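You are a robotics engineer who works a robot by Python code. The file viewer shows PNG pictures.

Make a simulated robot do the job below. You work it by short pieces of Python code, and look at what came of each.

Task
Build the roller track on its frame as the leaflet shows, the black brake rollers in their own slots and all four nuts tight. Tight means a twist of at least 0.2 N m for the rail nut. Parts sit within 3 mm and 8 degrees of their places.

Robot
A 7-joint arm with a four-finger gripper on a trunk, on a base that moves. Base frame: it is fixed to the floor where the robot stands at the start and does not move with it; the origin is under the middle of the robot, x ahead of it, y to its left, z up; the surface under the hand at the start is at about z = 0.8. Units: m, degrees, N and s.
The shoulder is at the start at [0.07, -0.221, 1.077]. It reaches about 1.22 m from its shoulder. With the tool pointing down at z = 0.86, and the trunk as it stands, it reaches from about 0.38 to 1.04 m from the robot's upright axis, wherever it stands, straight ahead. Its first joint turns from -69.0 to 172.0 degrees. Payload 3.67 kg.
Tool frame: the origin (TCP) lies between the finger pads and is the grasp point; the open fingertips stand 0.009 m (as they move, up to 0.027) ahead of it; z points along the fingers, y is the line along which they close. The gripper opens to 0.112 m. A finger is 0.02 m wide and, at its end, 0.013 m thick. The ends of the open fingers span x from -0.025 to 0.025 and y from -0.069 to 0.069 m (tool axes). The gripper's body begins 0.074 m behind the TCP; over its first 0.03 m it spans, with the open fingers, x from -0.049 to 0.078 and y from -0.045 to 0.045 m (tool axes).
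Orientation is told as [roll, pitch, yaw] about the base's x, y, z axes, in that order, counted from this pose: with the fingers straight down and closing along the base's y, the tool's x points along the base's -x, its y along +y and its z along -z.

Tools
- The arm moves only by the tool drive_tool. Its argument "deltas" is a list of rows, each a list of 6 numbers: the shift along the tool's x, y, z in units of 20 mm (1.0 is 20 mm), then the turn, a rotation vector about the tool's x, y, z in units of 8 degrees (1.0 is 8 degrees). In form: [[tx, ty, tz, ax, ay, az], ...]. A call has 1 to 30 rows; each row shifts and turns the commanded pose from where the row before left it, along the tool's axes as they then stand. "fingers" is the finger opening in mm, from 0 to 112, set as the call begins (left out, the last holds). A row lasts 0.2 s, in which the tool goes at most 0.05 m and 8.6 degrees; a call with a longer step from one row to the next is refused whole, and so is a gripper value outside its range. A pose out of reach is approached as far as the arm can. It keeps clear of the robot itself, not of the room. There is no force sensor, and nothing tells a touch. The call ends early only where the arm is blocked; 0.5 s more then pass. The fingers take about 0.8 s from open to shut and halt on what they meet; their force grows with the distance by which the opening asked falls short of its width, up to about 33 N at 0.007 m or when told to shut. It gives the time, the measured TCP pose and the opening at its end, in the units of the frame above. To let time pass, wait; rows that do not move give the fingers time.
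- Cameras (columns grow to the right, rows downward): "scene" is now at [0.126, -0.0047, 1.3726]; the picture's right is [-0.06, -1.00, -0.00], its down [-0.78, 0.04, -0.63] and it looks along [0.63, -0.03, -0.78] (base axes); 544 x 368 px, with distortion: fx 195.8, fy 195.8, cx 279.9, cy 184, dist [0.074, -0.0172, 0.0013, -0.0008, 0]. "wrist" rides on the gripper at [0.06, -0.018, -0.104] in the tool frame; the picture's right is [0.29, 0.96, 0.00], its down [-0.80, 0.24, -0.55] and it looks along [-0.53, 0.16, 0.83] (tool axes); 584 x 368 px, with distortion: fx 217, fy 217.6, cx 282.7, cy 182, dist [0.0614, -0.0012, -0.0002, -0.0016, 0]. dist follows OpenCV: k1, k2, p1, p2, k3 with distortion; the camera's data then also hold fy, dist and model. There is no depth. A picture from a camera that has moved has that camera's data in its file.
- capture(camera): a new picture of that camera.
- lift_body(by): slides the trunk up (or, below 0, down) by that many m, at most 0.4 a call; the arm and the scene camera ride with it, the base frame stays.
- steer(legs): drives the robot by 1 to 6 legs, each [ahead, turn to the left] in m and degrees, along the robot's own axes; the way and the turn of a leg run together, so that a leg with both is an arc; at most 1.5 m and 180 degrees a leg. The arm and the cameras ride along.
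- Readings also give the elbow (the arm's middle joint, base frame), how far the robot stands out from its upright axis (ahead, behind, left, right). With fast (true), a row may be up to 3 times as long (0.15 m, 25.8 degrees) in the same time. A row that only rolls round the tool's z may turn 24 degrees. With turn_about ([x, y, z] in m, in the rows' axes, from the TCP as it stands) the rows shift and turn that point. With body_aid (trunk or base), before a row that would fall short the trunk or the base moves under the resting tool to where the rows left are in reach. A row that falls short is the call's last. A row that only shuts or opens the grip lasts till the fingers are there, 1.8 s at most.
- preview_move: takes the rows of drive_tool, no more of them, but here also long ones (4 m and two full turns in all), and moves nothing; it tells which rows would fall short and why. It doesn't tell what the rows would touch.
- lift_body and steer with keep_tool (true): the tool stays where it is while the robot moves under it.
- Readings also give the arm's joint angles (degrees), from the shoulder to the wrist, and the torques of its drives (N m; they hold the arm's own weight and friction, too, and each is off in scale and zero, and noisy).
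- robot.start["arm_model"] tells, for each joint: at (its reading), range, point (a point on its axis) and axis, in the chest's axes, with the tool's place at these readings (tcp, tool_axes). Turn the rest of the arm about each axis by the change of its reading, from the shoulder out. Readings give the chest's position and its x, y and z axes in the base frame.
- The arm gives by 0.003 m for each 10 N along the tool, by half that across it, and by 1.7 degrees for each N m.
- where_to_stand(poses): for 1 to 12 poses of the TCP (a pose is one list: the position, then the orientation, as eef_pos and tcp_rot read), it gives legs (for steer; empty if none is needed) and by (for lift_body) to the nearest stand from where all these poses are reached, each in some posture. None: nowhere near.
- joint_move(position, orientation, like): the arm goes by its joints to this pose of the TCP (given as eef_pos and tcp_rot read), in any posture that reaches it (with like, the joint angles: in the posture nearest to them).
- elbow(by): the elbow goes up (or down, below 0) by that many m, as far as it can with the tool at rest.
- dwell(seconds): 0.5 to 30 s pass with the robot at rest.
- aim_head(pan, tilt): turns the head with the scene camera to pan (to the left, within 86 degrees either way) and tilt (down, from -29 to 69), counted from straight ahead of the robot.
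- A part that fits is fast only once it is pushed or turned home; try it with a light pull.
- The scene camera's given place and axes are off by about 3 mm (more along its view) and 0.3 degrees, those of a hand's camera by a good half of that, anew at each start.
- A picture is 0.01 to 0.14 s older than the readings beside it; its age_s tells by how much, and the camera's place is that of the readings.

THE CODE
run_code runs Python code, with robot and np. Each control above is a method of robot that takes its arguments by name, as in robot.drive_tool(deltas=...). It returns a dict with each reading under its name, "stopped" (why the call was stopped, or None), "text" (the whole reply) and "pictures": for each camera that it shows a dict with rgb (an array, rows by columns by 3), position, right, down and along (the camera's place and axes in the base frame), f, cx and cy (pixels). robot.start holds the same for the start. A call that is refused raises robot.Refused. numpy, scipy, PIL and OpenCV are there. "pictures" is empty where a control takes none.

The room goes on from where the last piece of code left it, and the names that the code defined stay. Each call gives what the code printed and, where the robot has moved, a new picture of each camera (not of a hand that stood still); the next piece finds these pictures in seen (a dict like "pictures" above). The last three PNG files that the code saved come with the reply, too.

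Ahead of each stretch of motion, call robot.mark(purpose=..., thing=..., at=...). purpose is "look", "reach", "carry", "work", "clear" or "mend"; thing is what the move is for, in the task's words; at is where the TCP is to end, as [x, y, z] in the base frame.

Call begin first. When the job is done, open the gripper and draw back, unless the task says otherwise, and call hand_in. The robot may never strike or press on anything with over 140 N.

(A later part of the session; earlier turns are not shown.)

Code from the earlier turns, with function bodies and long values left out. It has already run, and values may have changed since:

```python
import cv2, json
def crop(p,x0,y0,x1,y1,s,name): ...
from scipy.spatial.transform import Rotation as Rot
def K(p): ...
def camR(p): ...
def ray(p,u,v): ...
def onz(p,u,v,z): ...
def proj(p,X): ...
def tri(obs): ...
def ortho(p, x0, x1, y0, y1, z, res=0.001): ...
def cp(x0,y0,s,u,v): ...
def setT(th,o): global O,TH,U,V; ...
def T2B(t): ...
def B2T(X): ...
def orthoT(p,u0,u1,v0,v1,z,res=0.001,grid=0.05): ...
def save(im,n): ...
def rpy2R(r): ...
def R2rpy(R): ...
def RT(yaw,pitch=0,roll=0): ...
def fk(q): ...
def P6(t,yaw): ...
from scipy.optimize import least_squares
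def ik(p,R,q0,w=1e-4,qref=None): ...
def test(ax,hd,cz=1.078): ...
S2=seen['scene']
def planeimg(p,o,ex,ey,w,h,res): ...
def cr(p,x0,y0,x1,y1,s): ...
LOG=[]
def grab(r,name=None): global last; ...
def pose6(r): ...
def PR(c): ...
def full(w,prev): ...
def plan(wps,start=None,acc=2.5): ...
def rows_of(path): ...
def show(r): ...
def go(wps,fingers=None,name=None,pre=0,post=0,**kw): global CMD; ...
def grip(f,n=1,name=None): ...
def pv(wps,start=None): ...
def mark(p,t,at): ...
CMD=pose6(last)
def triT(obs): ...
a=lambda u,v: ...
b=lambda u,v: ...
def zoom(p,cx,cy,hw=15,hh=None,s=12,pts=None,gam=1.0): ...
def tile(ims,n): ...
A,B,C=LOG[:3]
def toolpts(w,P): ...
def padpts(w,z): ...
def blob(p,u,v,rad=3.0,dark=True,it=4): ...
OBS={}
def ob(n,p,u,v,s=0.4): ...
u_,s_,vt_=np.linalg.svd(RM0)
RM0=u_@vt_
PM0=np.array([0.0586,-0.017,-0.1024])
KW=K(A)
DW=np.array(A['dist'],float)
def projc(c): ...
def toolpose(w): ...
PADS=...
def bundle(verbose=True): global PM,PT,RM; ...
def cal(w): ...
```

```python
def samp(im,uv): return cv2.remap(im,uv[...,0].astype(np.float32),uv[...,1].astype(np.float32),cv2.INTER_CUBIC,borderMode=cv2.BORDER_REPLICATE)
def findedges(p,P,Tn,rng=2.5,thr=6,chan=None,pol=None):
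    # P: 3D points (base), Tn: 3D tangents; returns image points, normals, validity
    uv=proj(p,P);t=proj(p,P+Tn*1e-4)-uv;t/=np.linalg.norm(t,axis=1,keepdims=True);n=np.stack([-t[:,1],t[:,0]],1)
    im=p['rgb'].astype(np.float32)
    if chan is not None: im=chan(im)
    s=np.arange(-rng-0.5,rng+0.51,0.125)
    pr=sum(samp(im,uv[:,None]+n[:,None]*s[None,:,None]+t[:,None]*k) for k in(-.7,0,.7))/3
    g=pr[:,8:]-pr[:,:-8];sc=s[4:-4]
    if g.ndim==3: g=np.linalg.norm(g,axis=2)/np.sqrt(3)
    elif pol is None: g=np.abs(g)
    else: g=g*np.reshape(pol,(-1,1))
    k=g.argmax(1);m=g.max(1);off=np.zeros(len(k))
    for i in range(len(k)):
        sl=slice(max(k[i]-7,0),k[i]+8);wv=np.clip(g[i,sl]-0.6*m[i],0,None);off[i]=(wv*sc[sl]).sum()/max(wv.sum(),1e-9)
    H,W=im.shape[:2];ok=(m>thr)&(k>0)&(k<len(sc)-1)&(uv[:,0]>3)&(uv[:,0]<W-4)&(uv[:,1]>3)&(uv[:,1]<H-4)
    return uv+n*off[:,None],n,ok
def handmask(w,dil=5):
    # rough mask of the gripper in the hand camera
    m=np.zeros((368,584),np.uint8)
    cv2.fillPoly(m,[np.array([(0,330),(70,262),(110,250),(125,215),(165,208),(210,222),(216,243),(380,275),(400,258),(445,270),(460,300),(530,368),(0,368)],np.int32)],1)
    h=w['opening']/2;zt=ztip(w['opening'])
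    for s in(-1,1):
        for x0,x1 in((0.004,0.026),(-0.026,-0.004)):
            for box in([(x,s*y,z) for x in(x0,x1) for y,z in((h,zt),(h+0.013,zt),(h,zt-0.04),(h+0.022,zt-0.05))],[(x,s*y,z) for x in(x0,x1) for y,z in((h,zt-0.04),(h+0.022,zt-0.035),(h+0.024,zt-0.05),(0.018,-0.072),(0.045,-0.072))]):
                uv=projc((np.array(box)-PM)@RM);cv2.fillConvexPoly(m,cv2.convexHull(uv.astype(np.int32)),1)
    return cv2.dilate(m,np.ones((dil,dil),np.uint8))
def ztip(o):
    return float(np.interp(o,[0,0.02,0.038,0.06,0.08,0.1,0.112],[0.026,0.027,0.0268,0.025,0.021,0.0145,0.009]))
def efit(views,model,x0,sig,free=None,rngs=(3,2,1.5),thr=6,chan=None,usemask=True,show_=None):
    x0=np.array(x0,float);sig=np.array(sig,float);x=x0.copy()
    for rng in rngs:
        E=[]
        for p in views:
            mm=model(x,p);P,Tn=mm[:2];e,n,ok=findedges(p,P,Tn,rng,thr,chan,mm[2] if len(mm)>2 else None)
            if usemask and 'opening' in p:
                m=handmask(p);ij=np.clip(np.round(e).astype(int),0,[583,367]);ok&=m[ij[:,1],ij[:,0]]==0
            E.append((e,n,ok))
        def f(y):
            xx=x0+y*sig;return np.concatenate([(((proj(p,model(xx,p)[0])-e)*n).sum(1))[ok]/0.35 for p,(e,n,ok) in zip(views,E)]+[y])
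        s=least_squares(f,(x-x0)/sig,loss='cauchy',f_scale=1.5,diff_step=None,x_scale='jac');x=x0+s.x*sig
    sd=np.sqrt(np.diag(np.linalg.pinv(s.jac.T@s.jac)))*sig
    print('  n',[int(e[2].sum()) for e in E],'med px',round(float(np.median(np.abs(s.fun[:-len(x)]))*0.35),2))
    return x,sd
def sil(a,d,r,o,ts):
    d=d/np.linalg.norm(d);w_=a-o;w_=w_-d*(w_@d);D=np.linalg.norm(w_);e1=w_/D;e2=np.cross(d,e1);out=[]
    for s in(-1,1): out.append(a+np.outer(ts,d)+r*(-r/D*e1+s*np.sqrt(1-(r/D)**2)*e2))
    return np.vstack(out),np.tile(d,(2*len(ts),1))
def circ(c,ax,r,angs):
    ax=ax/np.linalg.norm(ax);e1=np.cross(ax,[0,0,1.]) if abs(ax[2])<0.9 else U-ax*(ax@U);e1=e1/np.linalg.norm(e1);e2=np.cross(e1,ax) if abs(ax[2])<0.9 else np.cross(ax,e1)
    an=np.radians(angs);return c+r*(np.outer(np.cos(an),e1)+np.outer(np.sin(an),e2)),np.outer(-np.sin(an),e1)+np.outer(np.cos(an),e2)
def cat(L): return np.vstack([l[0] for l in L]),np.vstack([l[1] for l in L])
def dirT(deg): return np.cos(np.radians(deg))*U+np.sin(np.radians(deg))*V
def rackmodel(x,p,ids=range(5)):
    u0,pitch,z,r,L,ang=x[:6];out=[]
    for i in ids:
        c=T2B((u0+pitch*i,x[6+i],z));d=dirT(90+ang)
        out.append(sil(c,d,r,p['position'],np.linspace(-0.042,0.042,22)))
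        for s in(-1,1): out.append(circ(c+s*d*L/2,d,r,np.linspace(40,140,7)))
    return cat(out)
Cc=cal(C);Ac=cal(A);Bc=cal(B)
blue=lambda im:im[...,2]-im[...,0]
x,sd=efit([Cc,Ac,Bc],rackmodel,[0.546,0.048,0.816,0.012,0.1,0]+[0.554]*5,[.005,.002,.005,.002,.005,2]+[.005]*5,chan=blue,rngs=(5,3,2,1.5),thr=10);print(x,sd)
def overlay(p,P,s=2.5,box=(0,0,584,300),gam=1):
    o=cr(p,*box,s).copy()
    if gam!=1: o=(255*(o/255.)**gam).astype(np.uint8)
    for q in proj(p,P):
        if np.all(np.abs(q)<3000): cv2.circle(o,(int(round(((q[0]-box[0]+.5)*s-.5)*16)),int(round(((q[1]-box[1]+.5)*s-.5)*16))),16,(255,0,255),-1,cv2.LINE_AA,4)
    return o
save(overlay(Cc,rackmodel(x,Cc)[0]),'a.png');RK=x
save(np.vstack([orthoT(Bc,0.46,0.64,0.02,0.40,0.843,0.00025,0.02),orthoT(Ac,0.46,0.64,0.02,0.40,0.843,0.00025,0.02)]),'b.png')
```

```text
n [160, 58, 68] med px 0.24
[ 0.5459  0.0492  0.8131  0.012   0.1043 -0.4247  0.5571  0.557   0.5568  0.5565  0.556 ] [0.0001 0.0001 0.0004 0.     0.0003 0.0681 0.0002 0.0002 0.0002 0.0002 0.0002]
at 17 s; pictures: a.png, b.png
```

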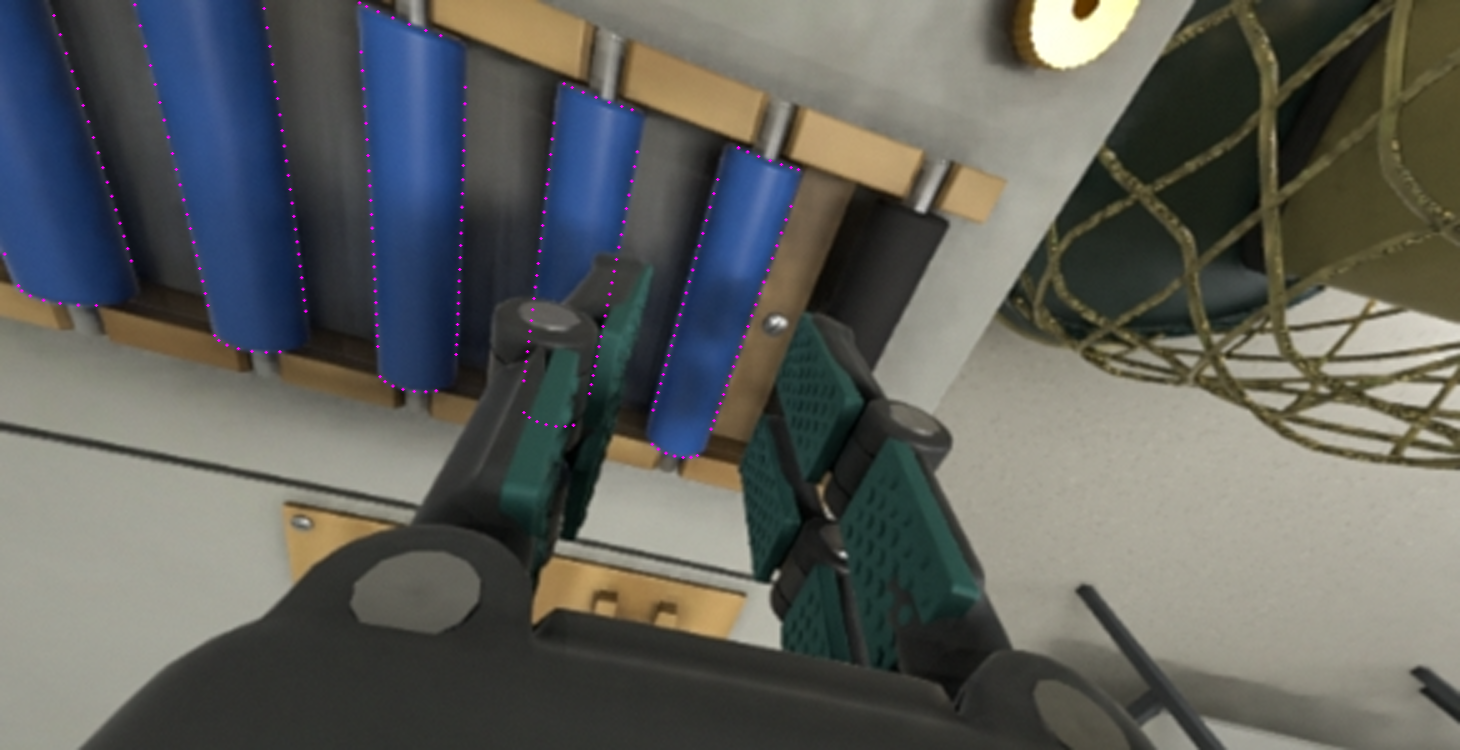

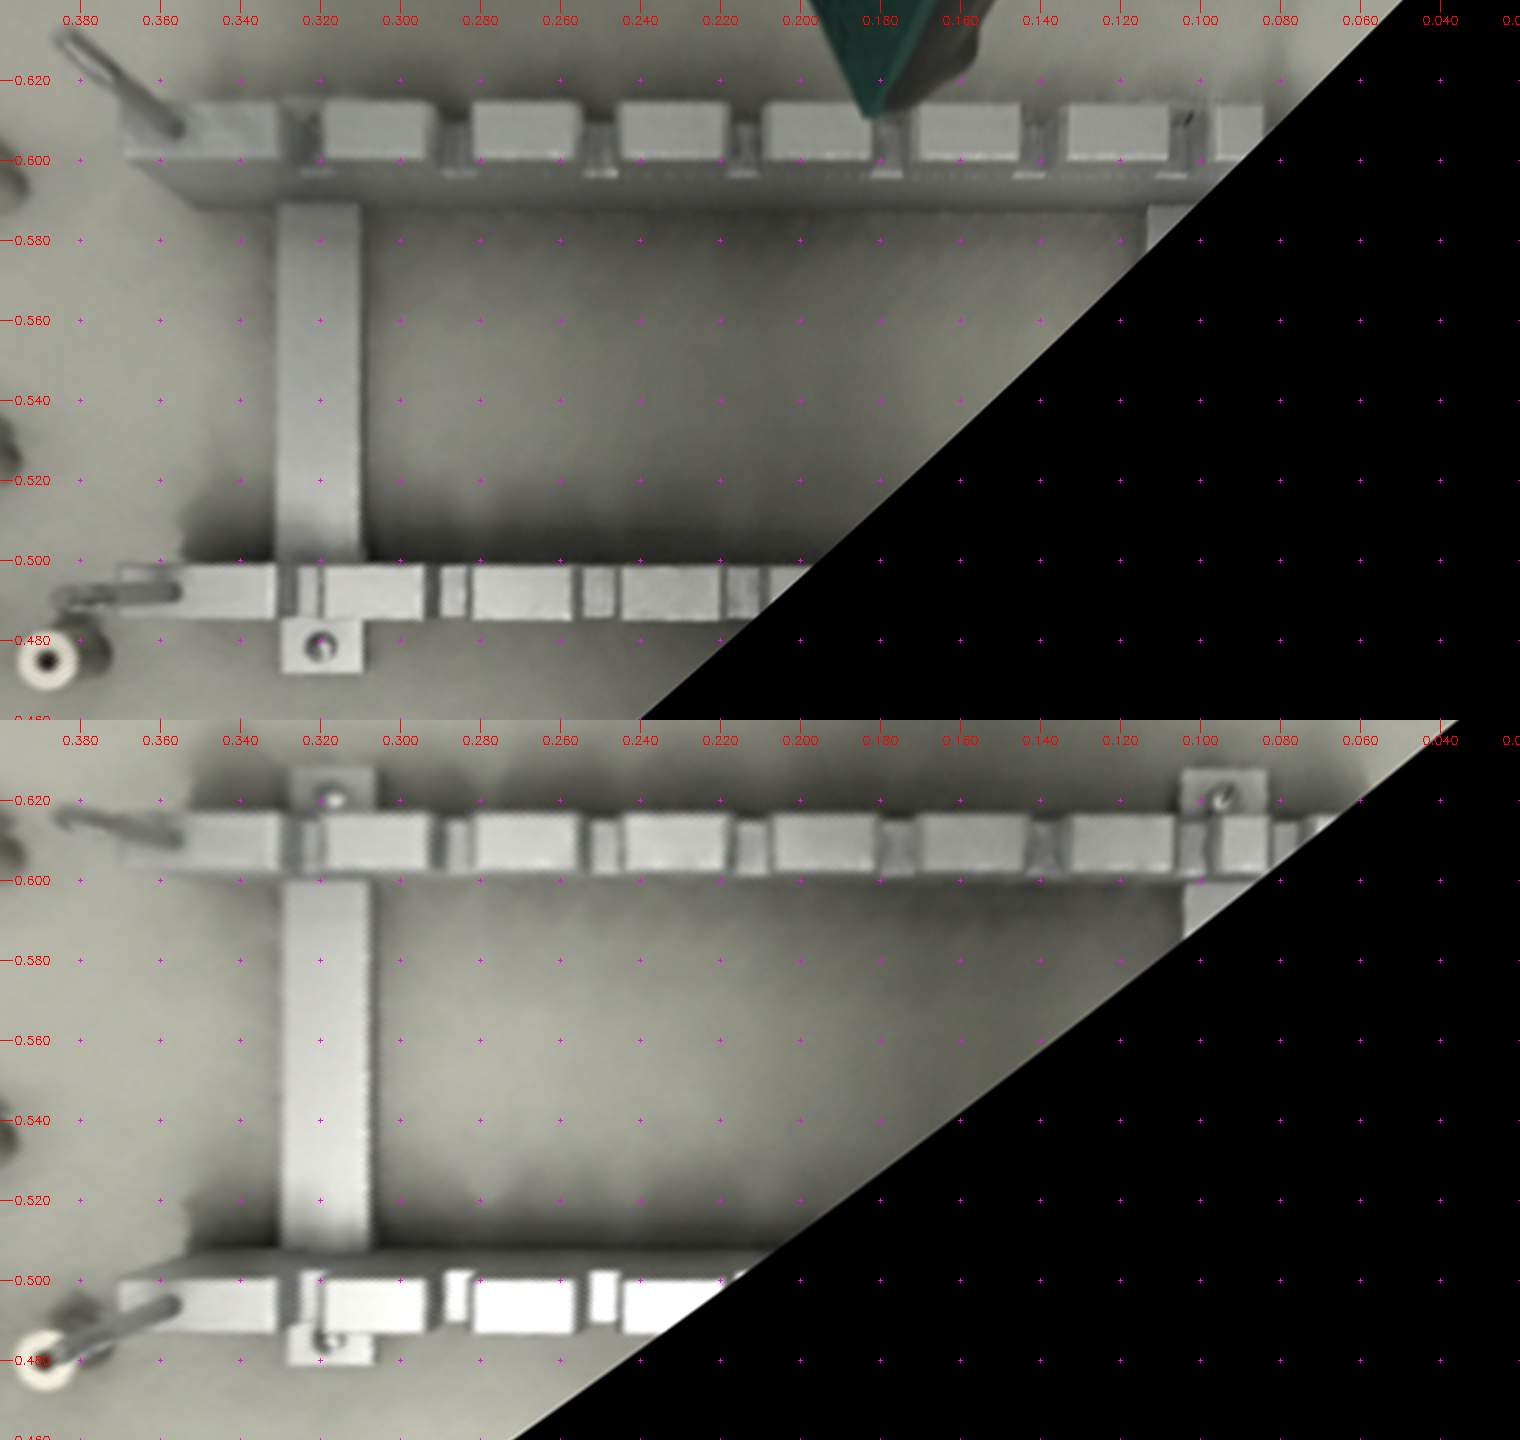

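```python
mark("reach","first blue roller",(0.546,0.5565,0.836))
w=go([([0.546,0.5562,0.865,89.7],dict(b=0.01)),([0.546,0.5562,0.836,89.7],dict(v=0.08))],name='rack2')
Dc=cal(w)
x,sd=efit([Cc,Dc],rackmodel,RK,[.005,.002,.005,.002,.005,2]+[.005]*5,chan=blue,rngs=(5,3,2,1.5),thr=10);print(x,sd)
save(overlay(Dc,rackmodel(x,Dc)[0]),'a.png')
print(B2T(Dc['tcp']),B2T(Cc['tcp']))
```

```text
t=18.5 at [0.5458 0.5562 0.8354] [89.9  0.   0.1] err mm [-0.2 -0.  -0.6] [0.2 0.  0.1] open 0.0376 stop None 
   q [142.2, -2.1, 18.8, 117.0, -20.8, -28.0, -34.7] tau [34.78, 5.38, 3.87, -8.61, -0.15, -0.17, -0.01] chest z 1.0763
  n [160, 80] med px 0.24
[ 0.5465  0.0479  0.8179  0.0118  0.1017 -0.4213  0.5549  0.5548  0.5552  0.5546  0.5543] [0.0001 0.0001 0.0002 0.     0.0002 0.0535 0.0001 0.0001 0.0002 0.0002 0.0002]
[0.5466 0.556  0.8366] [0.5513 0.5545 0.8959]
at 19 s; pictures: scene, wrist, a.png
```

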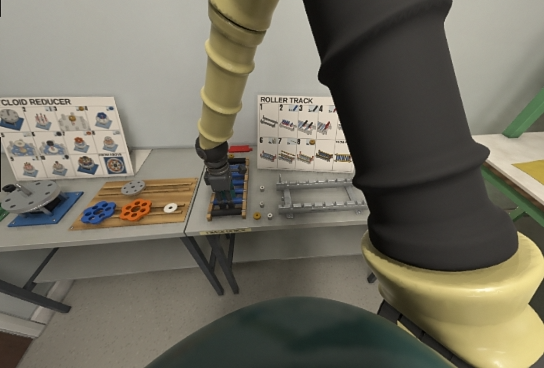

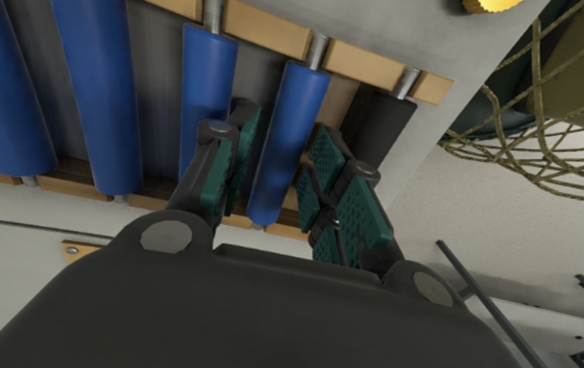

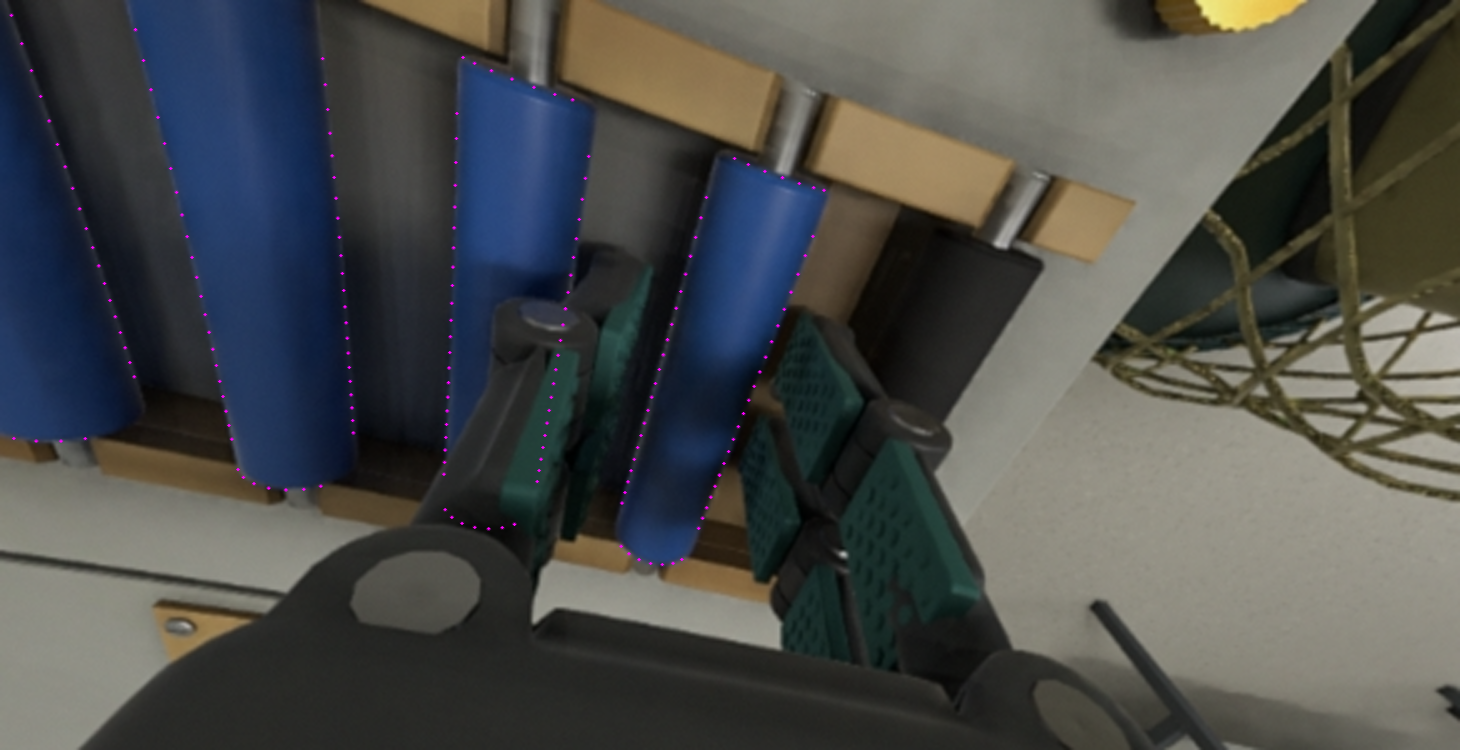

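```python
RK=x
g=grip(18,name='grip1')
mark("carry","first blue roller",(0.55,0.325,0.855))
w=go([([0.546,0.5562,0.90,89.7],dict(b=0.035,v=0.15)),([0.55,0.44,0.945,40],dict(b=0.06)),([0.55,0.325,0.945,0],dict(b=0.025)),([0.55,0.325,0.885,0],dict(v=0.15))],name='h1')
crop(w,0,0,584,300,2.5,'a.png')
save(orthoT(cal(w),0.46,0.64,0.10,0.40,0.843,0.00025,0.02),'b.png')
```

```text
t=19.6 at [0.5457 0.5578 0.8371] [89.9  0.   0.1] err mm [-0.3  1.6  1.1] [0.2 0.  0.1] open 0.0234 stop None 
   q [142.3, -2.1, 18.9, 117.0, -20.8, -28.0, -34.7] tau [34.16, 6.53, 3.94, -8.95, -0.11, -0.16, -0.12] chest z 1.0763
t=23.4 at [0.5487 0.3236 0.8854] [0.1 0.1 0.3] err mm [-1.3 -1.4  0.4] [0.1 0.1 0.3] open 0.0234 stop None 
   q [154.3, -0.1, -7.0, 130.5, 8.2, -24.3, 6.4] tau [28.65, -2.08, 0.08, -8.58, -0.12, -0.37, -0.08] chest z 1.0763
at 23 s; pictures: scene, wrist, a.png, b.png
```

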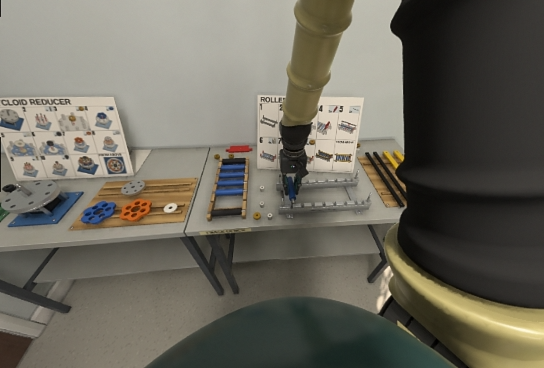

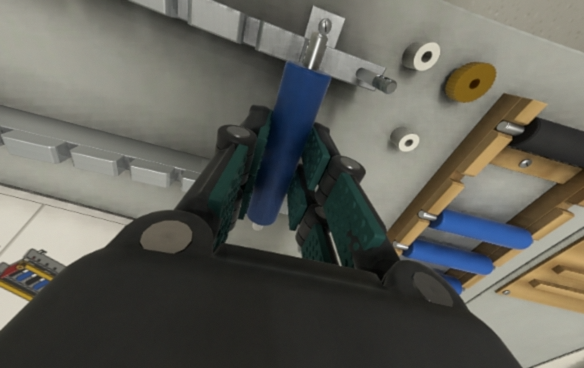

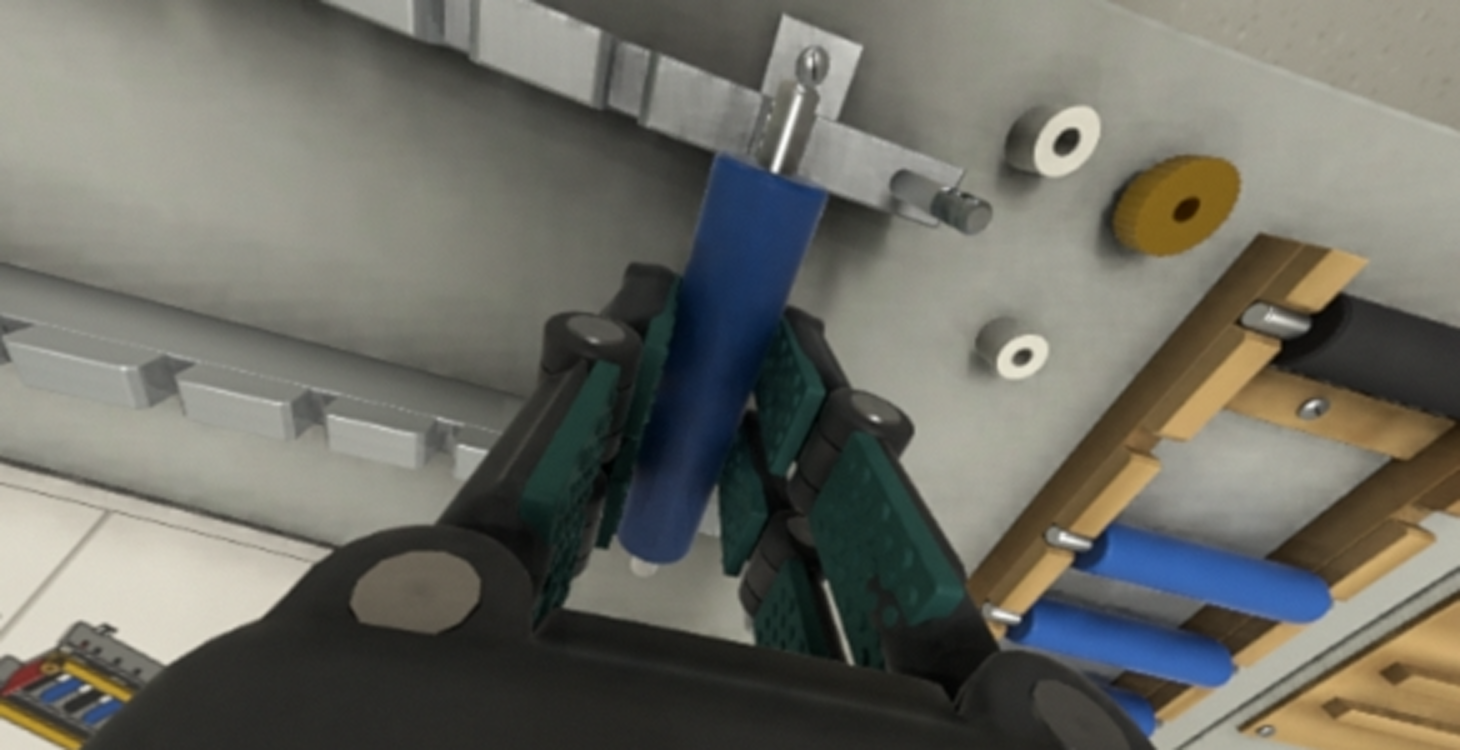

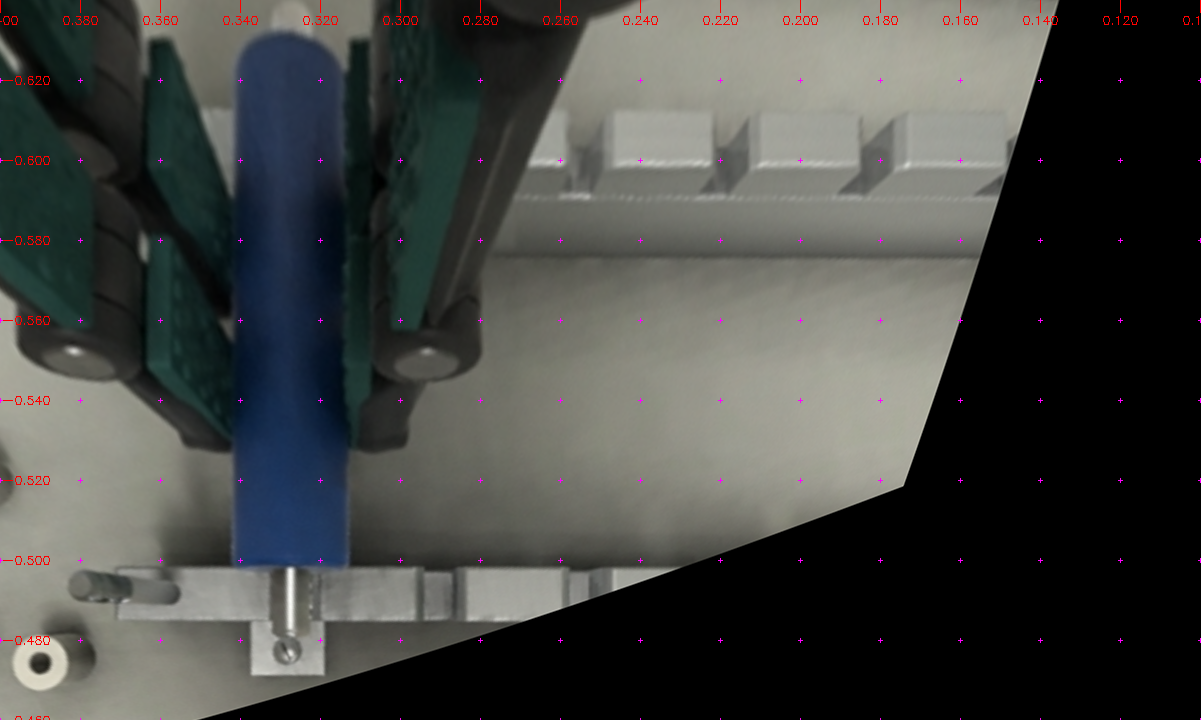

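```python
E=w;D=LOG[3]
ob('sp3',E,*blob(E,*cp(0,0,2.5,1066,142),8),0.3);ob('sp2',E,*blob(E,*cp(0,0,2.5,1022,356),6),0.3);ob('nut1',E,*blob(E,*cp(0,0,2.5,1185,209),7),0.3)
ob('rscrew',E,*cp(0,0,2.5,1313,409),0.6)
ob('rko',E,*cp(0,0,2.5,1333,249),0.6);ob('rki',E,*cp(0,0,2.5,1367,259),0.6)
ob('rko',D,*cp(0,0,2.5,1136,201),0.6);ob('rki',D,*cp(0,0,2.5,1091,262),0.6)
ob('bscrew',C,*cp(0,0,2.5,301,521),0.5);ob('bscrew',D,*cp(0,0,2.5,180,626),0.5);ob('bscrew',E,*cp(0,0,2.5,1265,731),0.6)
ob('fscrewNL',E,*cp(0,0,2.5,813,66),0.5);ob('fscrewNL',B,*cp(0,0,2.5,902,210),0.5)
ob('footNL1',E,*cp(0,0,2.5,783,13),0.5);ob('footNL1',B,*cp(0,0,2.5,901,179),0.5);ob('footNL1',A,*cp(170,0,4,955,154),0.5)
ob('footNL2',E,*cp(0,0,2.5,863,45),0.5);ob('footNL2',B,*cp(0,0,2.5,929,213),0.5);ob('footNL2',A,*cp(170,0,4,993,199),0.5)
bundle()
Ac,Bc,Cc,Dc,Ec=[cal(v) for v in (A,B,C,D,E)]
save(np.vstack([orthoT(v,0.47,0.63,0.06,0.39,0.838,0.00025,0.02) for v in (Bc,Ec)]),'b.png')
```

```text
mount [ 0.0607 -0.0168 -0.1048] [-0.1469  0.0852 -0.113 ] sd [0.4906 0.3015 0.7755 0.1053 0.1527 0.1006] pads [ 0.1     0.6957 -0.2911  0.0514  0.0164] rms 0.5786703455967189
pad res [ 0.2  0.2 -0.1 -0.4 -0.   0.4 -0.2  0.1  0.1 -0.3  0.4 -0.1  0.1 -0.3  0.5  0.  -0.2  0.3 -0.1 -0.  -0.5  0.3 -0.2 -0.9 -0.2  0.4]
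w2 [-0.52  0.28  0.4   0.11  0.06  0.03]
frame1 [ 0.53 -0.78 -0.24 -0.05 -0.03 -0.02]
h1 [ 0.3   0.23 -0.16 -0.02 -0.02 -0.03]
rack1 [-0.59 -0.24  0.02 -0.01  0.02  0.04]
rack2 [ 0.18  0.32  0.01 -0.    0.   -0.04]
sp1 [0.6096 0.4307 0.8154] [1.3 1.6 2.7]
sp2 [0.529  0.4331 0.8154] [0.7 1.1 1.7]
sp3 [0.472  0.4063 0.8146] [0.5 1.4 2.3]
nut1 [0.4776 0.4508 0.8136] [0.5 0.5 1.1]
rko [0.4764 0.4907 0.8213] [0.5 0.5 1.1]
rki [0.4763 0.5026 0.8208] [0.5 0.5 1.1]
rscrew [0.5216 0.5549 0.8031] [0.6 0.9 1.5]
bscrew [0.6954 0.7049 0.8042] [3.  2.7 2.5]
fscrewNL [0.4747 0.3353 0.8003] [0.6 1.  4. ]
footNL1 [0.4671 0.3231 0.8022] [0.6 0.7 2.4]
footNL2 [0.4668 0.3466 0.8005] [0.5 1.  2.8]
at 23 s; pictures: b.png
```

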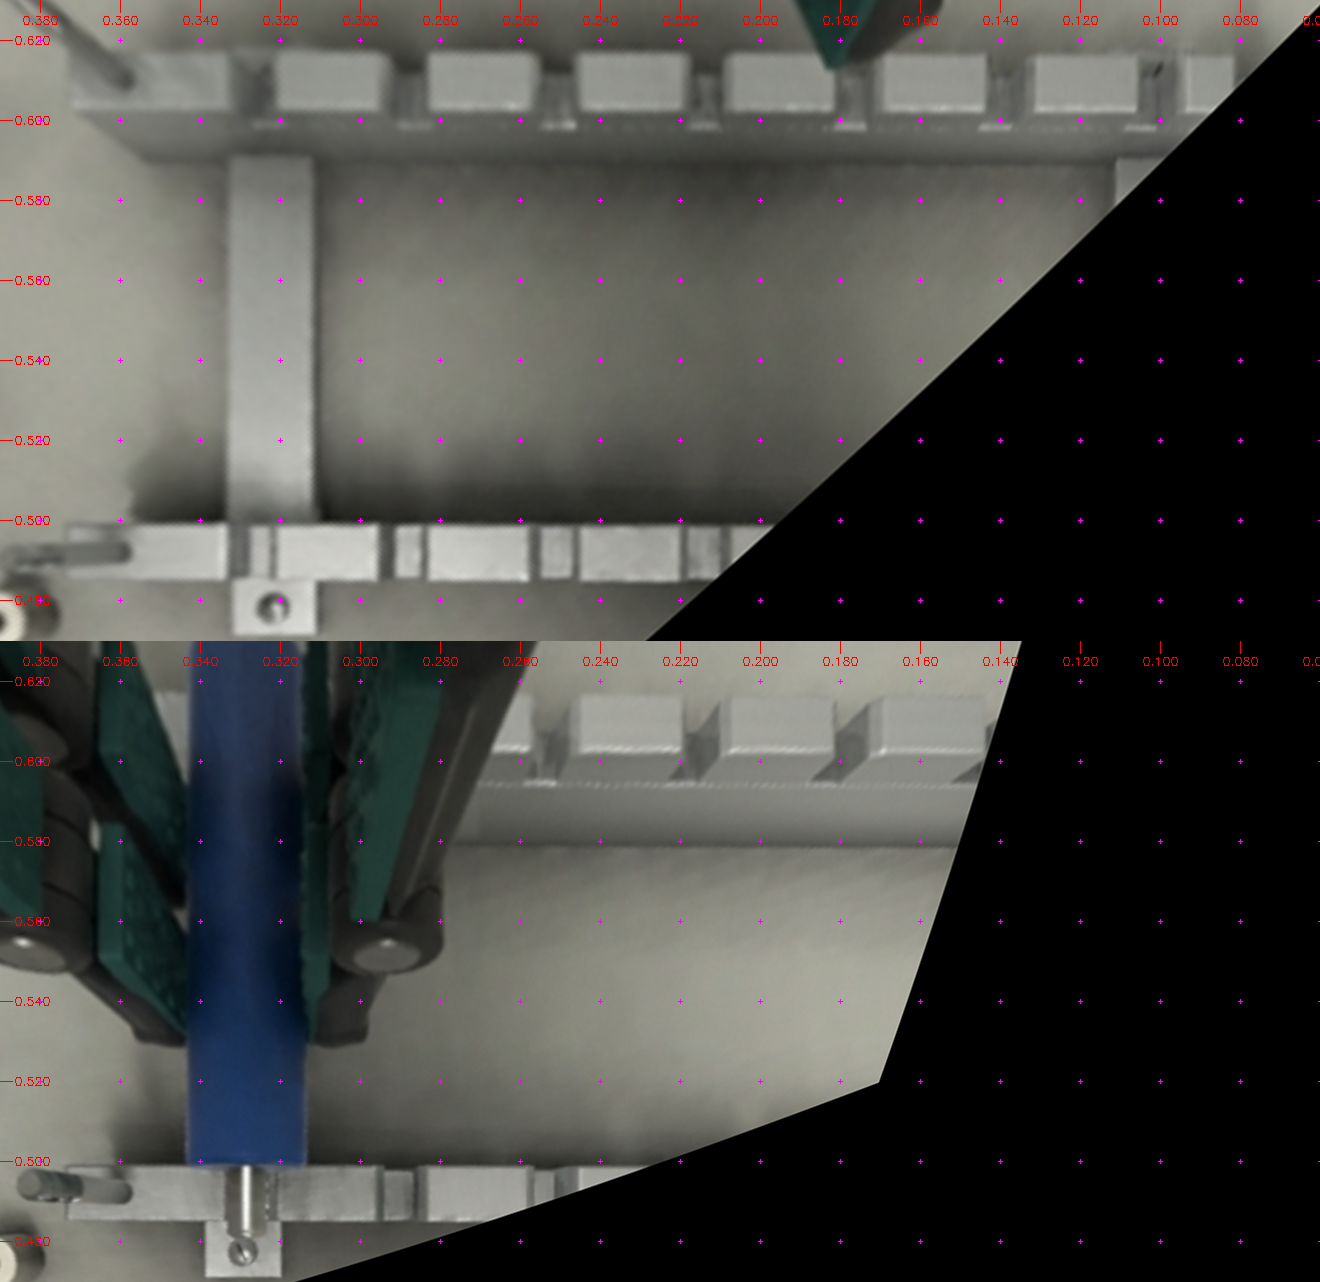

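```python
EZ=np.array([0,0,1.])
def seg(a,b,n,m=0.12):
    t=np.linspace(m,1-m,n);d=b-a;return a+np.outer(t,d),np.tile(d/np.linalg.norm(d),(n,1))
def FP(x,a,b,z=0):   # frame point: a across (away from robot), b along (to the left), from the middle of slot 4
    return T2B((x[0],x[1],x[2]+z))+a*dirT(x[3])+b*dirT(90+x[3])
def framemodel(x,p,teeth=range(6)):
    g,bw,pitch,m=x[4:8];out=[]
    for s in(-1,1):
        for i in teeth:
            b0=(3-i)*pitch-m;b1=(2-i)*pitch+m
            for a in(g,g+bw): out.append(seg(FP(x,s*a,b0),FP(x,s*a,b1),5))
            for b in(b0,b1): out.append(seg(FP(x,s*g,b),FP(x,s*(g+bw),b),4,0.25))
    return cat(out)
FR,sd=efit([Ac,Bc,Ec],framemodel,[0.551,0.214,0.838,0,0.052,0.014,0.038,0.006],[.003,.003,.004,1,.002,.001,.001,.001],rngs=(2,1.5,1.2),thr=5);print(FR,sd)
for v in (Ac,Bc,Ec): print(efit([v],framemodel,FR,[.003,.003,1e-5,1,1e-5,1e-5,1e-5,1e-5],rngs=(1.5,1.2),thr=5)[0])
def heldroller(x,p):
    c=p['tcp']+p['R']@x[:3];d=p['R']@np.array([1,np.tan(np.radians(x[3])),np.tan(np.radians(x[4]))]);d/=np.linalg.norm(d);r,L=x[5:7]
    out=[sil(c,d,r,p['position'],np.r_[np.linspace(-0.047,-0.03,6),np.linspace(0.03,0.047,8)]),sil(c,d,0.003,p['position'],np.linspace(0.053,0.062,4))]
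    for s in(-1,1): out.append(circ(c+s*d*L/2,d,r,np.r_[np.linspace(20,65,4),np.linspace(115,160,4)] if s>0 else np.r_[np.linspace(35,65,4),np.linspace(115,145,4)]))
    return cat(out)
HR,sd=efit([Ec],heldroller,[0.001,0,0.018,0,0,0.012,0.1],[.003,.002,.004,1,1,.0001,.003],usemask=False,rngs=(3,2,1.5));print(HR,sd)
save(overlay(Ec,np.vstack([heldroller(HR,Ec)[0],framemodel(FR,Ec)[0]]),3.5,(0,0,420,250)),'a.png')
print('tcp',B2T(Ec['tcp']),'roller',B2T(Ec['tcp']+Ec['R']@HR[:3]),'cmd',CMD,R2rpy(Ec['R'])+[0,0,17])
for v in LOG: print(v['name'],np.round((B2T(cal(v)['tcp'])-v['cmd'][:3])*1000,1),np.round((B2T(v['tcp'])-v['cmd'][:3])*1000,1))
```

```text
n [153, 151, 63] med px 0.18
[ 0.5507  0.2134  0.8373 -0.2297  0.052   0.014   0.038   0.0064] [0.     0.     0.0001 0.0287 0.     0.0001 0.     0.    ]
  n [153] med px 0.14
[ 0.5506  0.2133  0.8373 -0.2016  0.052   0.014   0.038   0.0064]
  n [151] med px 0.19
[ 0.5507  0.2134  0.8373 -0.211   0.052   0.014   0.038   0.0064]
  n [63] med px 0.18
[ 0.5506  0.2134  0.8373 -0.2762  0.052   0.014   0.038   0.0064]
  n [45] med px 0.2
[-0.0012  0.0006  0.0228 -0.1189 -1.5483  0.0119  0.1063] [0.0009 0.0002 0.0017 0.147  0.8886 0.0001 0.0017]
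tcp [0.5481 0.324  0.8854] roller [0.5493 0.3248 0.8627] cmd [0.55  0.325 0.885 0.    0.    0.   ] [0.321  0.098  0.0898]
w2 [-0.6 -0.1  0.6] [0. 0. 0.]
frame1 [-0.9 -0.5  0.1] [-1.3 -0.1  0.4]
rack1 [-0.1  1.   0.9] [-0.1  0.9  1.4]
rack2 [0.7 0.2 0.6] [-0.2 -0.  -0.6]
grip1 [-0.1  0.8  1.4] [-0.3  1.6  1.1]
h1 [-1.9 -1.   0.4] [-1.3 -1.4  0.4]
at 23 s; pictures: a.png
```

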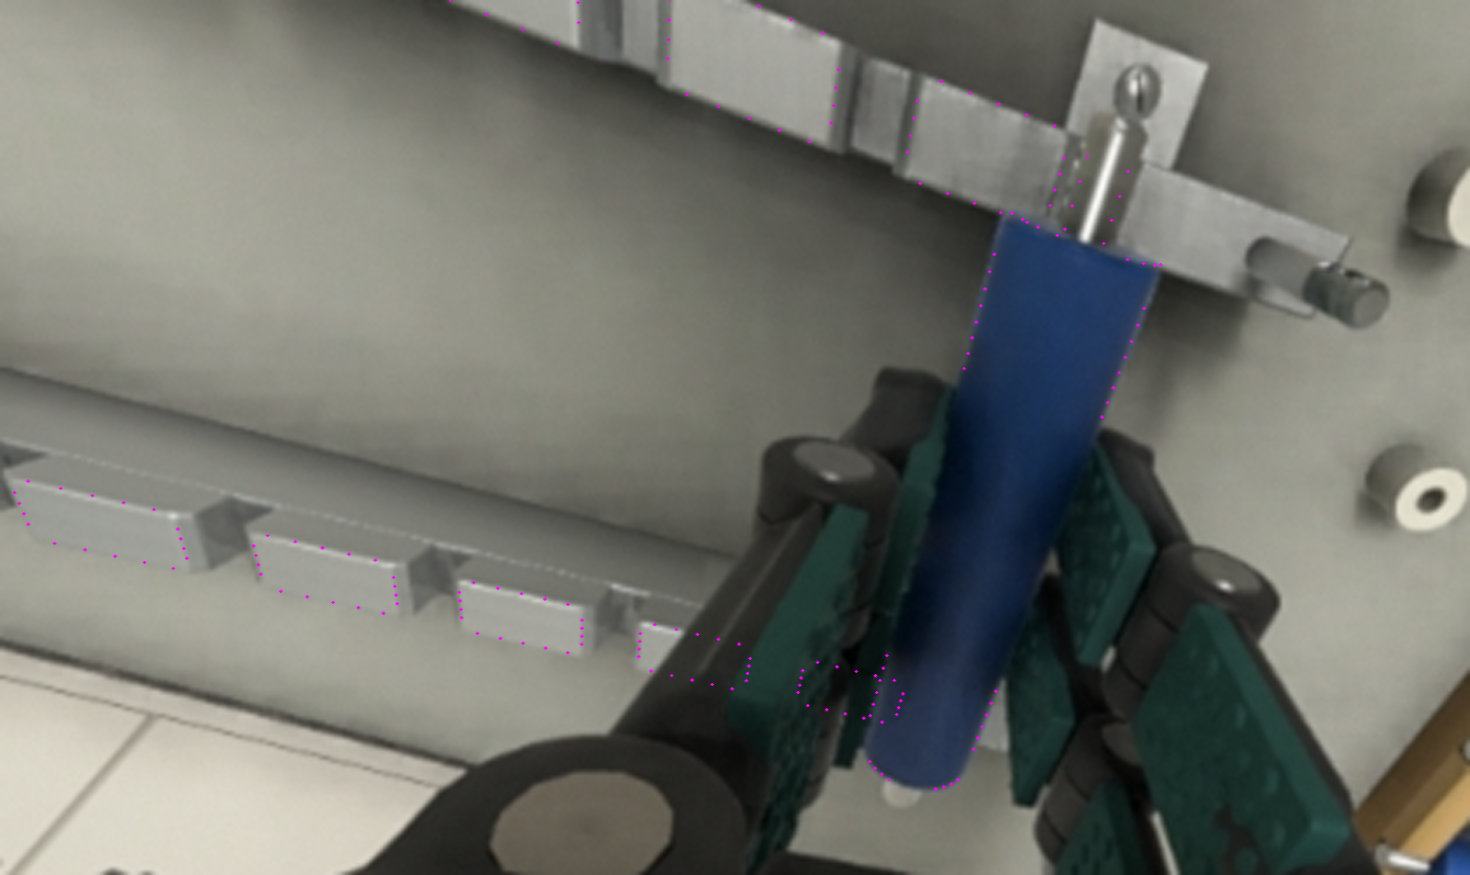

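```python
def slot(i): return B2T(FP(FR,0,(4-i)*FR[6]))
def look_roller(w,i,verbose=True,teeth=range(6),r0=0.0117):
    c=cal(w)
    fr,_=efit([c],lambda x,p:framemodel(x,p,teeth),FR,[.002,.002,.001,.3,1e-5,1e-5,1e-5,1e-5],rngs=(3,2,1.3),thr=5)
    hr,_=efit([c],heldroller,[0.001,0,0.019,0,0,r0,0.102],[.003,.002,.004,1,.3,.0005,1e-5],usemask=False,rngs=(4,2.5,1.5))
    cen=B2T(c['tcp']+c['R']@hr[:3]);d=B2T(c['R']@np.array([1,np.tan(np.radians(hr[3])),np.tan(np.radians(hr[4]))]))
    tgt=B2T(FP(fr,0,(4-i)*fr[6]));ang=np.degrees(np.arctan2(-d[1],-d[0]))
    print('frame shift',np.round((fr-FR)[:3]*1000,1),round(fr[3]-FR[3],2),'held',hr,'\nroller-slot mm',np.round((cen-tgt)*1000,1),'ang',round(ang-fr[3],2),'tilt',round(np.degrees(d[2]),2))
    save(overlay(c,np.vstack([heldroller(hr,c)[0],framemodel(fr,c,teeth)[0]]),3,(60,0,540,260)),'a.png')
    return cen-tgt,ang-fr[3],hr
e,a_,hr=look_roller(E,1)
w=go([([CMD[0]-e[0],CMD[1]-e[1],0.871,CMD[3]-a_],dict(v=0.05))],name='h1b')
e,a_,hr=look_roller(w,1)
```

```text
n [63] med px 0.19
  n [46] med px 0.17
frame shift [-0.  0.  0.] -0.05 held [ 0.002  -0.0005  0.0154 -0.4989 -3.3812  0.0113  0.102 ] 
roller-slot mm [-5.  -3.6 32.7] ang 0.88 tilt 3.48
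t=24.2 at [0.5553 0.3304 0.8709] [-0.8  0.2  0.1] err mm [ 0.2  1.7 -0.1] [0.1 0.2 0.1] open 0.0234 stop None 
   q [152.3, -0.1, -6.7, 129.6, 8.8, -23.2, 7.1] tau [29.75, -1.21, -0.38, -8.57, -0.09, -0.2, -0.1] chest z 1.0763
  n [43] med px 0.18
  n [42] med px 0.14
frame shift [ 0.7  0.6 -0.8] 0.05 held [ 0.0023 -0.0007  0.0142 -0.6946 -4.1783  0.0112  0.102 ] 
roller-slot mm [ 0.6  1.5 19.9] ang 0.11 tilt 4.35
at 24 s; pictures: scene, wrist, a.png
```

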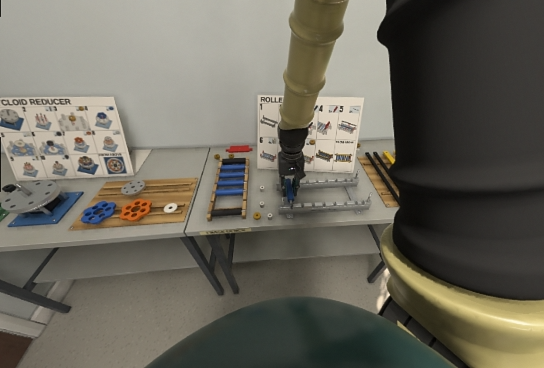

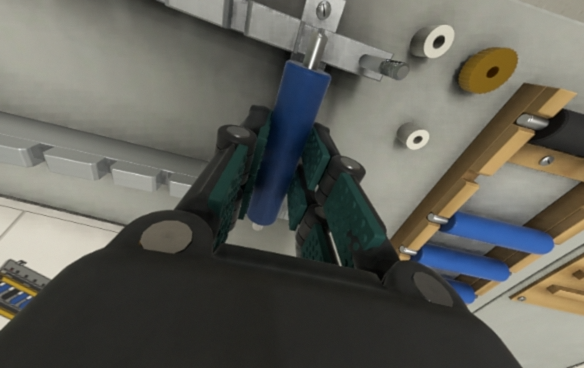

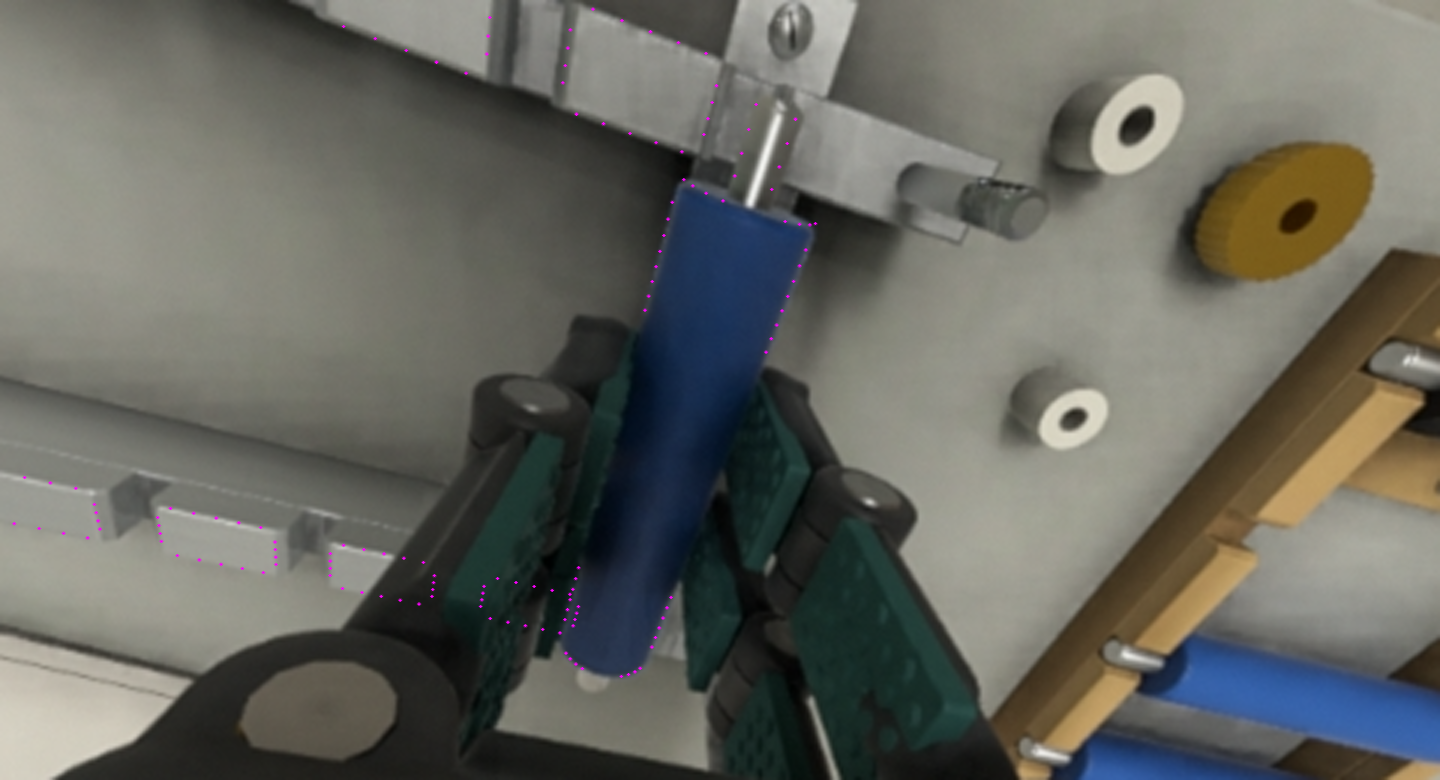

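```python
def rob(r,c=1.5): return np.sign(r)*c*np.sqrt(np.log1p((r/c)**2))
def efit(views,model,x0,sig,rngs=(3,2,1.5),thr=6,chan=None,usemask=True,quiet=False,px=0.5):
    x0=np.array(x0,float);sig=np.array(sig,float);x=x0.copy();fr=np.where(sig>0)[0]
    def X(y): xx=x0.copy();xx[fr]+=y*sig[fr];return xx
    y=np.zeros(len(fr))
    for rng in rngs:
        E_=[]
        for p in views:
            mm=model(x,p);P,Tn=mm[:2];e,n,ok=findedges(p,P,Tn,rng,thr,chan,mm[2] if len(mm)>2 else None)
            if usemask and 'opening' in p:
                m=handmask(p);ij=np.clip(np.round(e).astype(int),0,[583,367]);ok&=m[ij[:,1],ij[:,0]]==0
            E_.append((e,n,ok))
        def raw(y):
            xx=X(y);return np.concatenate([(((proj(p,model(xx,p)[0])-e)*n).sum(1))[ok] for p,(e,n,ok) in zip(views,E_)])
        s=least_squares(lambda y:np.r_[rob(raw(y)/px,max(0.8,rng/1.5)),y],y);y=s.x;x=X(y)
    sd=np.zeros(len(x));sd[fr]=np.sqrt(np.diag(np.linalg.pinv(s.jac.T@s.jac)))*sig[fr]
    if not quiet: print('  n',[int(e[2].sum()) for e in E_],'med px',round(float(np.median(np.abs(raw(y)))),2))
    return x,sd
def heldroller(x,p):
    c=p['tcp']+p['R']@x[:3];d=p['R']@np.array([1,np.tan(np.radians(x[3])),np.tan(np.radians(x[4]))]);d/=np.linalg.norm(d);r,L=x[5:7]
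    out=[sil(c,d,r,p['position'],np.r_[np.linspace(-0.049,-0.04,4),np.linspace(0.03,0.047,8)])]
    for s in(-1,1): out.append(circ(c+s*d*L/2,d,r,np.r_[np.linspace(35,65,4),np.linspace(115,145,4)]))
    return cat(out)
def look_roller(w,i,teeth=range(6),r0=0.012,z0=0.019):
    c=cal(w)
    fr,_=efit([c],lambda x,p:framemodel(x,p,teeth),FR,[.002,.002,.001,.3,0,0,0,0],rngs=(3,2,1.3),thr=5)
    hr,_=efit([c],heldroller,[0.0,0,z0,0,0,r0,0.102],[.003,.001,.002,0.3,0,.0005,0],usemask=False,rngs=(4,2.5,1.5))
    cen=B2T(c['tcp']+c['R']@hr[:3]);d=B2T(c['R']@np.array([1,np.tan(np.radians(hr[3])),np.tan(np.radians(hr[4]))]))
    tgt=B2T(FP(fr,0,(4-i)*fr[6]));ang=np.degrees(np.arctan2(-d[1],-d[0]))
    print('true-cmd mm',np.round((B2T(c['tcp'])-(fr-FR)[:3]-w['cmd'][:3])*1000,1),'frame shift',np.round((fr-FR)[:3]*1000,1),round(fr[3]-FR[3],2),'held',hr,'\nroller-slot mm',np.round((cen-tgt)*1000,1),'ang',round(ang-fr[3],2),'tilt',round(np.degrees(d[2]),2))
    save(overlay(c,np.vstack([heldroller(hr,c)[0],framemodel(fr,c,teeth)[0]]),3,(60,0,540,260)),'a.png')
    return cen-tgt,ang-fr[3],hr
look_roller(E,1);look_roller(w,1)
r=robot.capture(camera='wrist');print(r['text']);print(r.keys())
w2=grab(r,'h1c') if 'eef_pos' in r else None
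print(w['position'],r['pictures']['wrist']['position'],w['age_s'])
if w2: look_roller(w2,1)
```

```text
n [63] med px 0.19
  n [40] med px 0.23
true-cmd mm [-1.9 -1.   0.4] frame shift [-0.   0.1  0. ] -0.05 held [0.0008 0.0002 0.0195 0.1037 0.     0.0116 0.102 ] 
roller-slot mm [-3.9 -3.  28.6] ang 0.27 tilt 0.1
  n [44] med px 0.19
  n [37] med px 0.19
true-cmd mm [-1.1  0.7  0.5] frame shift [ 0.7  0.6 -0.8] 0.05 held [ 0.0007 -0.0001  0.02    0.0213  0.      0.0119  0.102 ] 
roller-slot mm [ 2.1  2.1 14.2] ang -0.62 tilt 0.17
taken
dict_keys(['stopped', 'text', 'taken', 'pictures'])
[0.5653 0.1545 0.973 ] [0.5653 0.1545 0.973 ] 0.021
at 24 s; pictures: a.png
```

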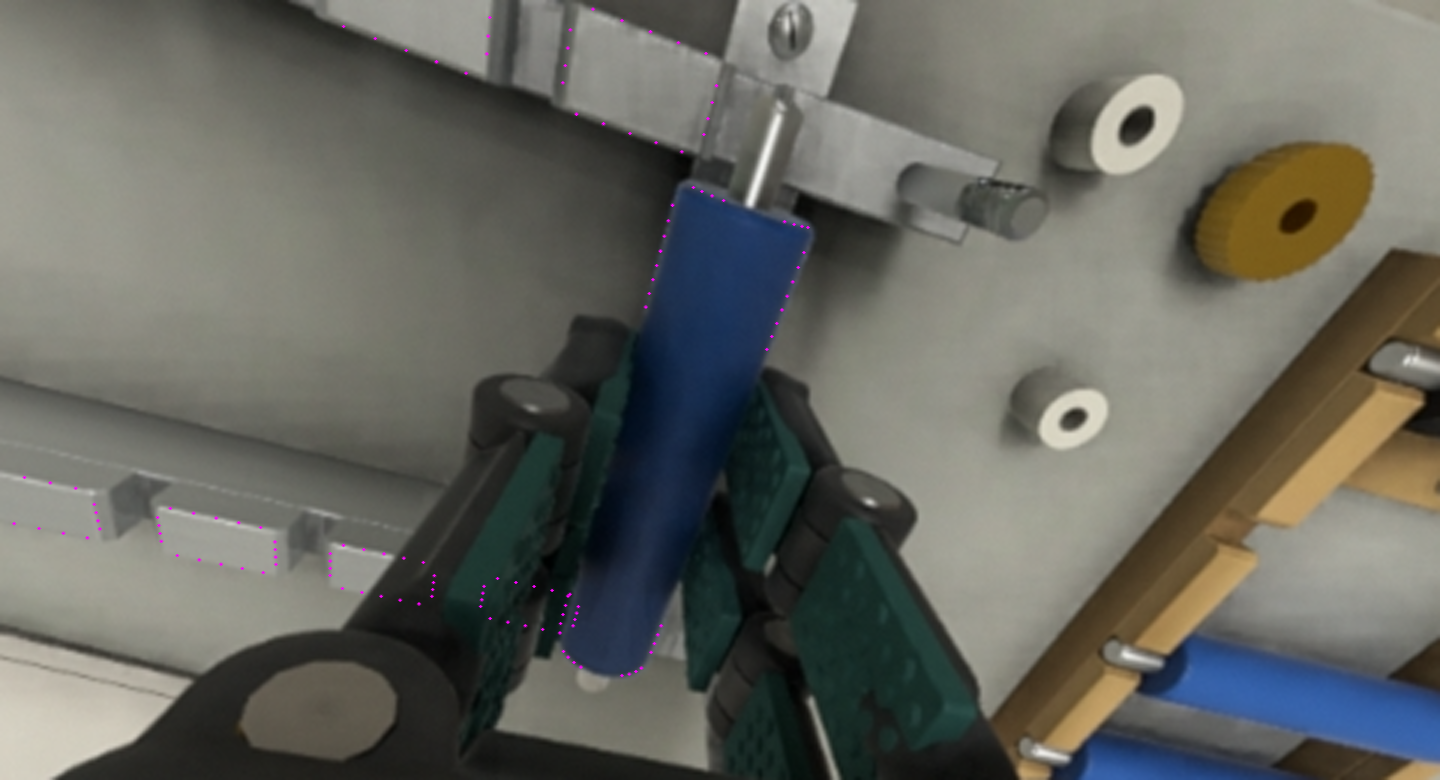

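```python
w=go([([CMD[0]-0.0019,CMD[1]-0.0018,0.8705,-0.3],dict(v=0.03,b=0.001)),([CMD[0]-0.0019,CMD[1]-0.0018,0.8675],dict(v=0.03))],name='h1c')
e,a_,hr=look_roller(w,1)
```

```text
t=24.9 at [0.5525 0.3271 0.8673] [-0.4  0.2  0.2] err mm [-0.7  0.3 -0.2] [-0.1  0.2  0.2] open 0.0234 stop None 
   q [152.0, 0.2, -6.7, 129.9, 8.5, -22.6, 6.7] tau [29.46, -2.17, 0.39, -8.46, -0.05, -0.32, -0.03] chest z 1.0763
  n [41] med px 0.14
  n [36] med px 0.24
true-cmd mm [-0.3  0.5  0.3] frame shift [-0.7 -0.  -0.4] 0.01 held [ 0.0007 -0.0001  0.0199  0.0368  0.      0.0119  0.102 ] 
roller-slot mm [ 0.9  0.1 10.6] ang -0.15 tilt 0.17
at 25 s; pictures: scene, wrist, a.png
```

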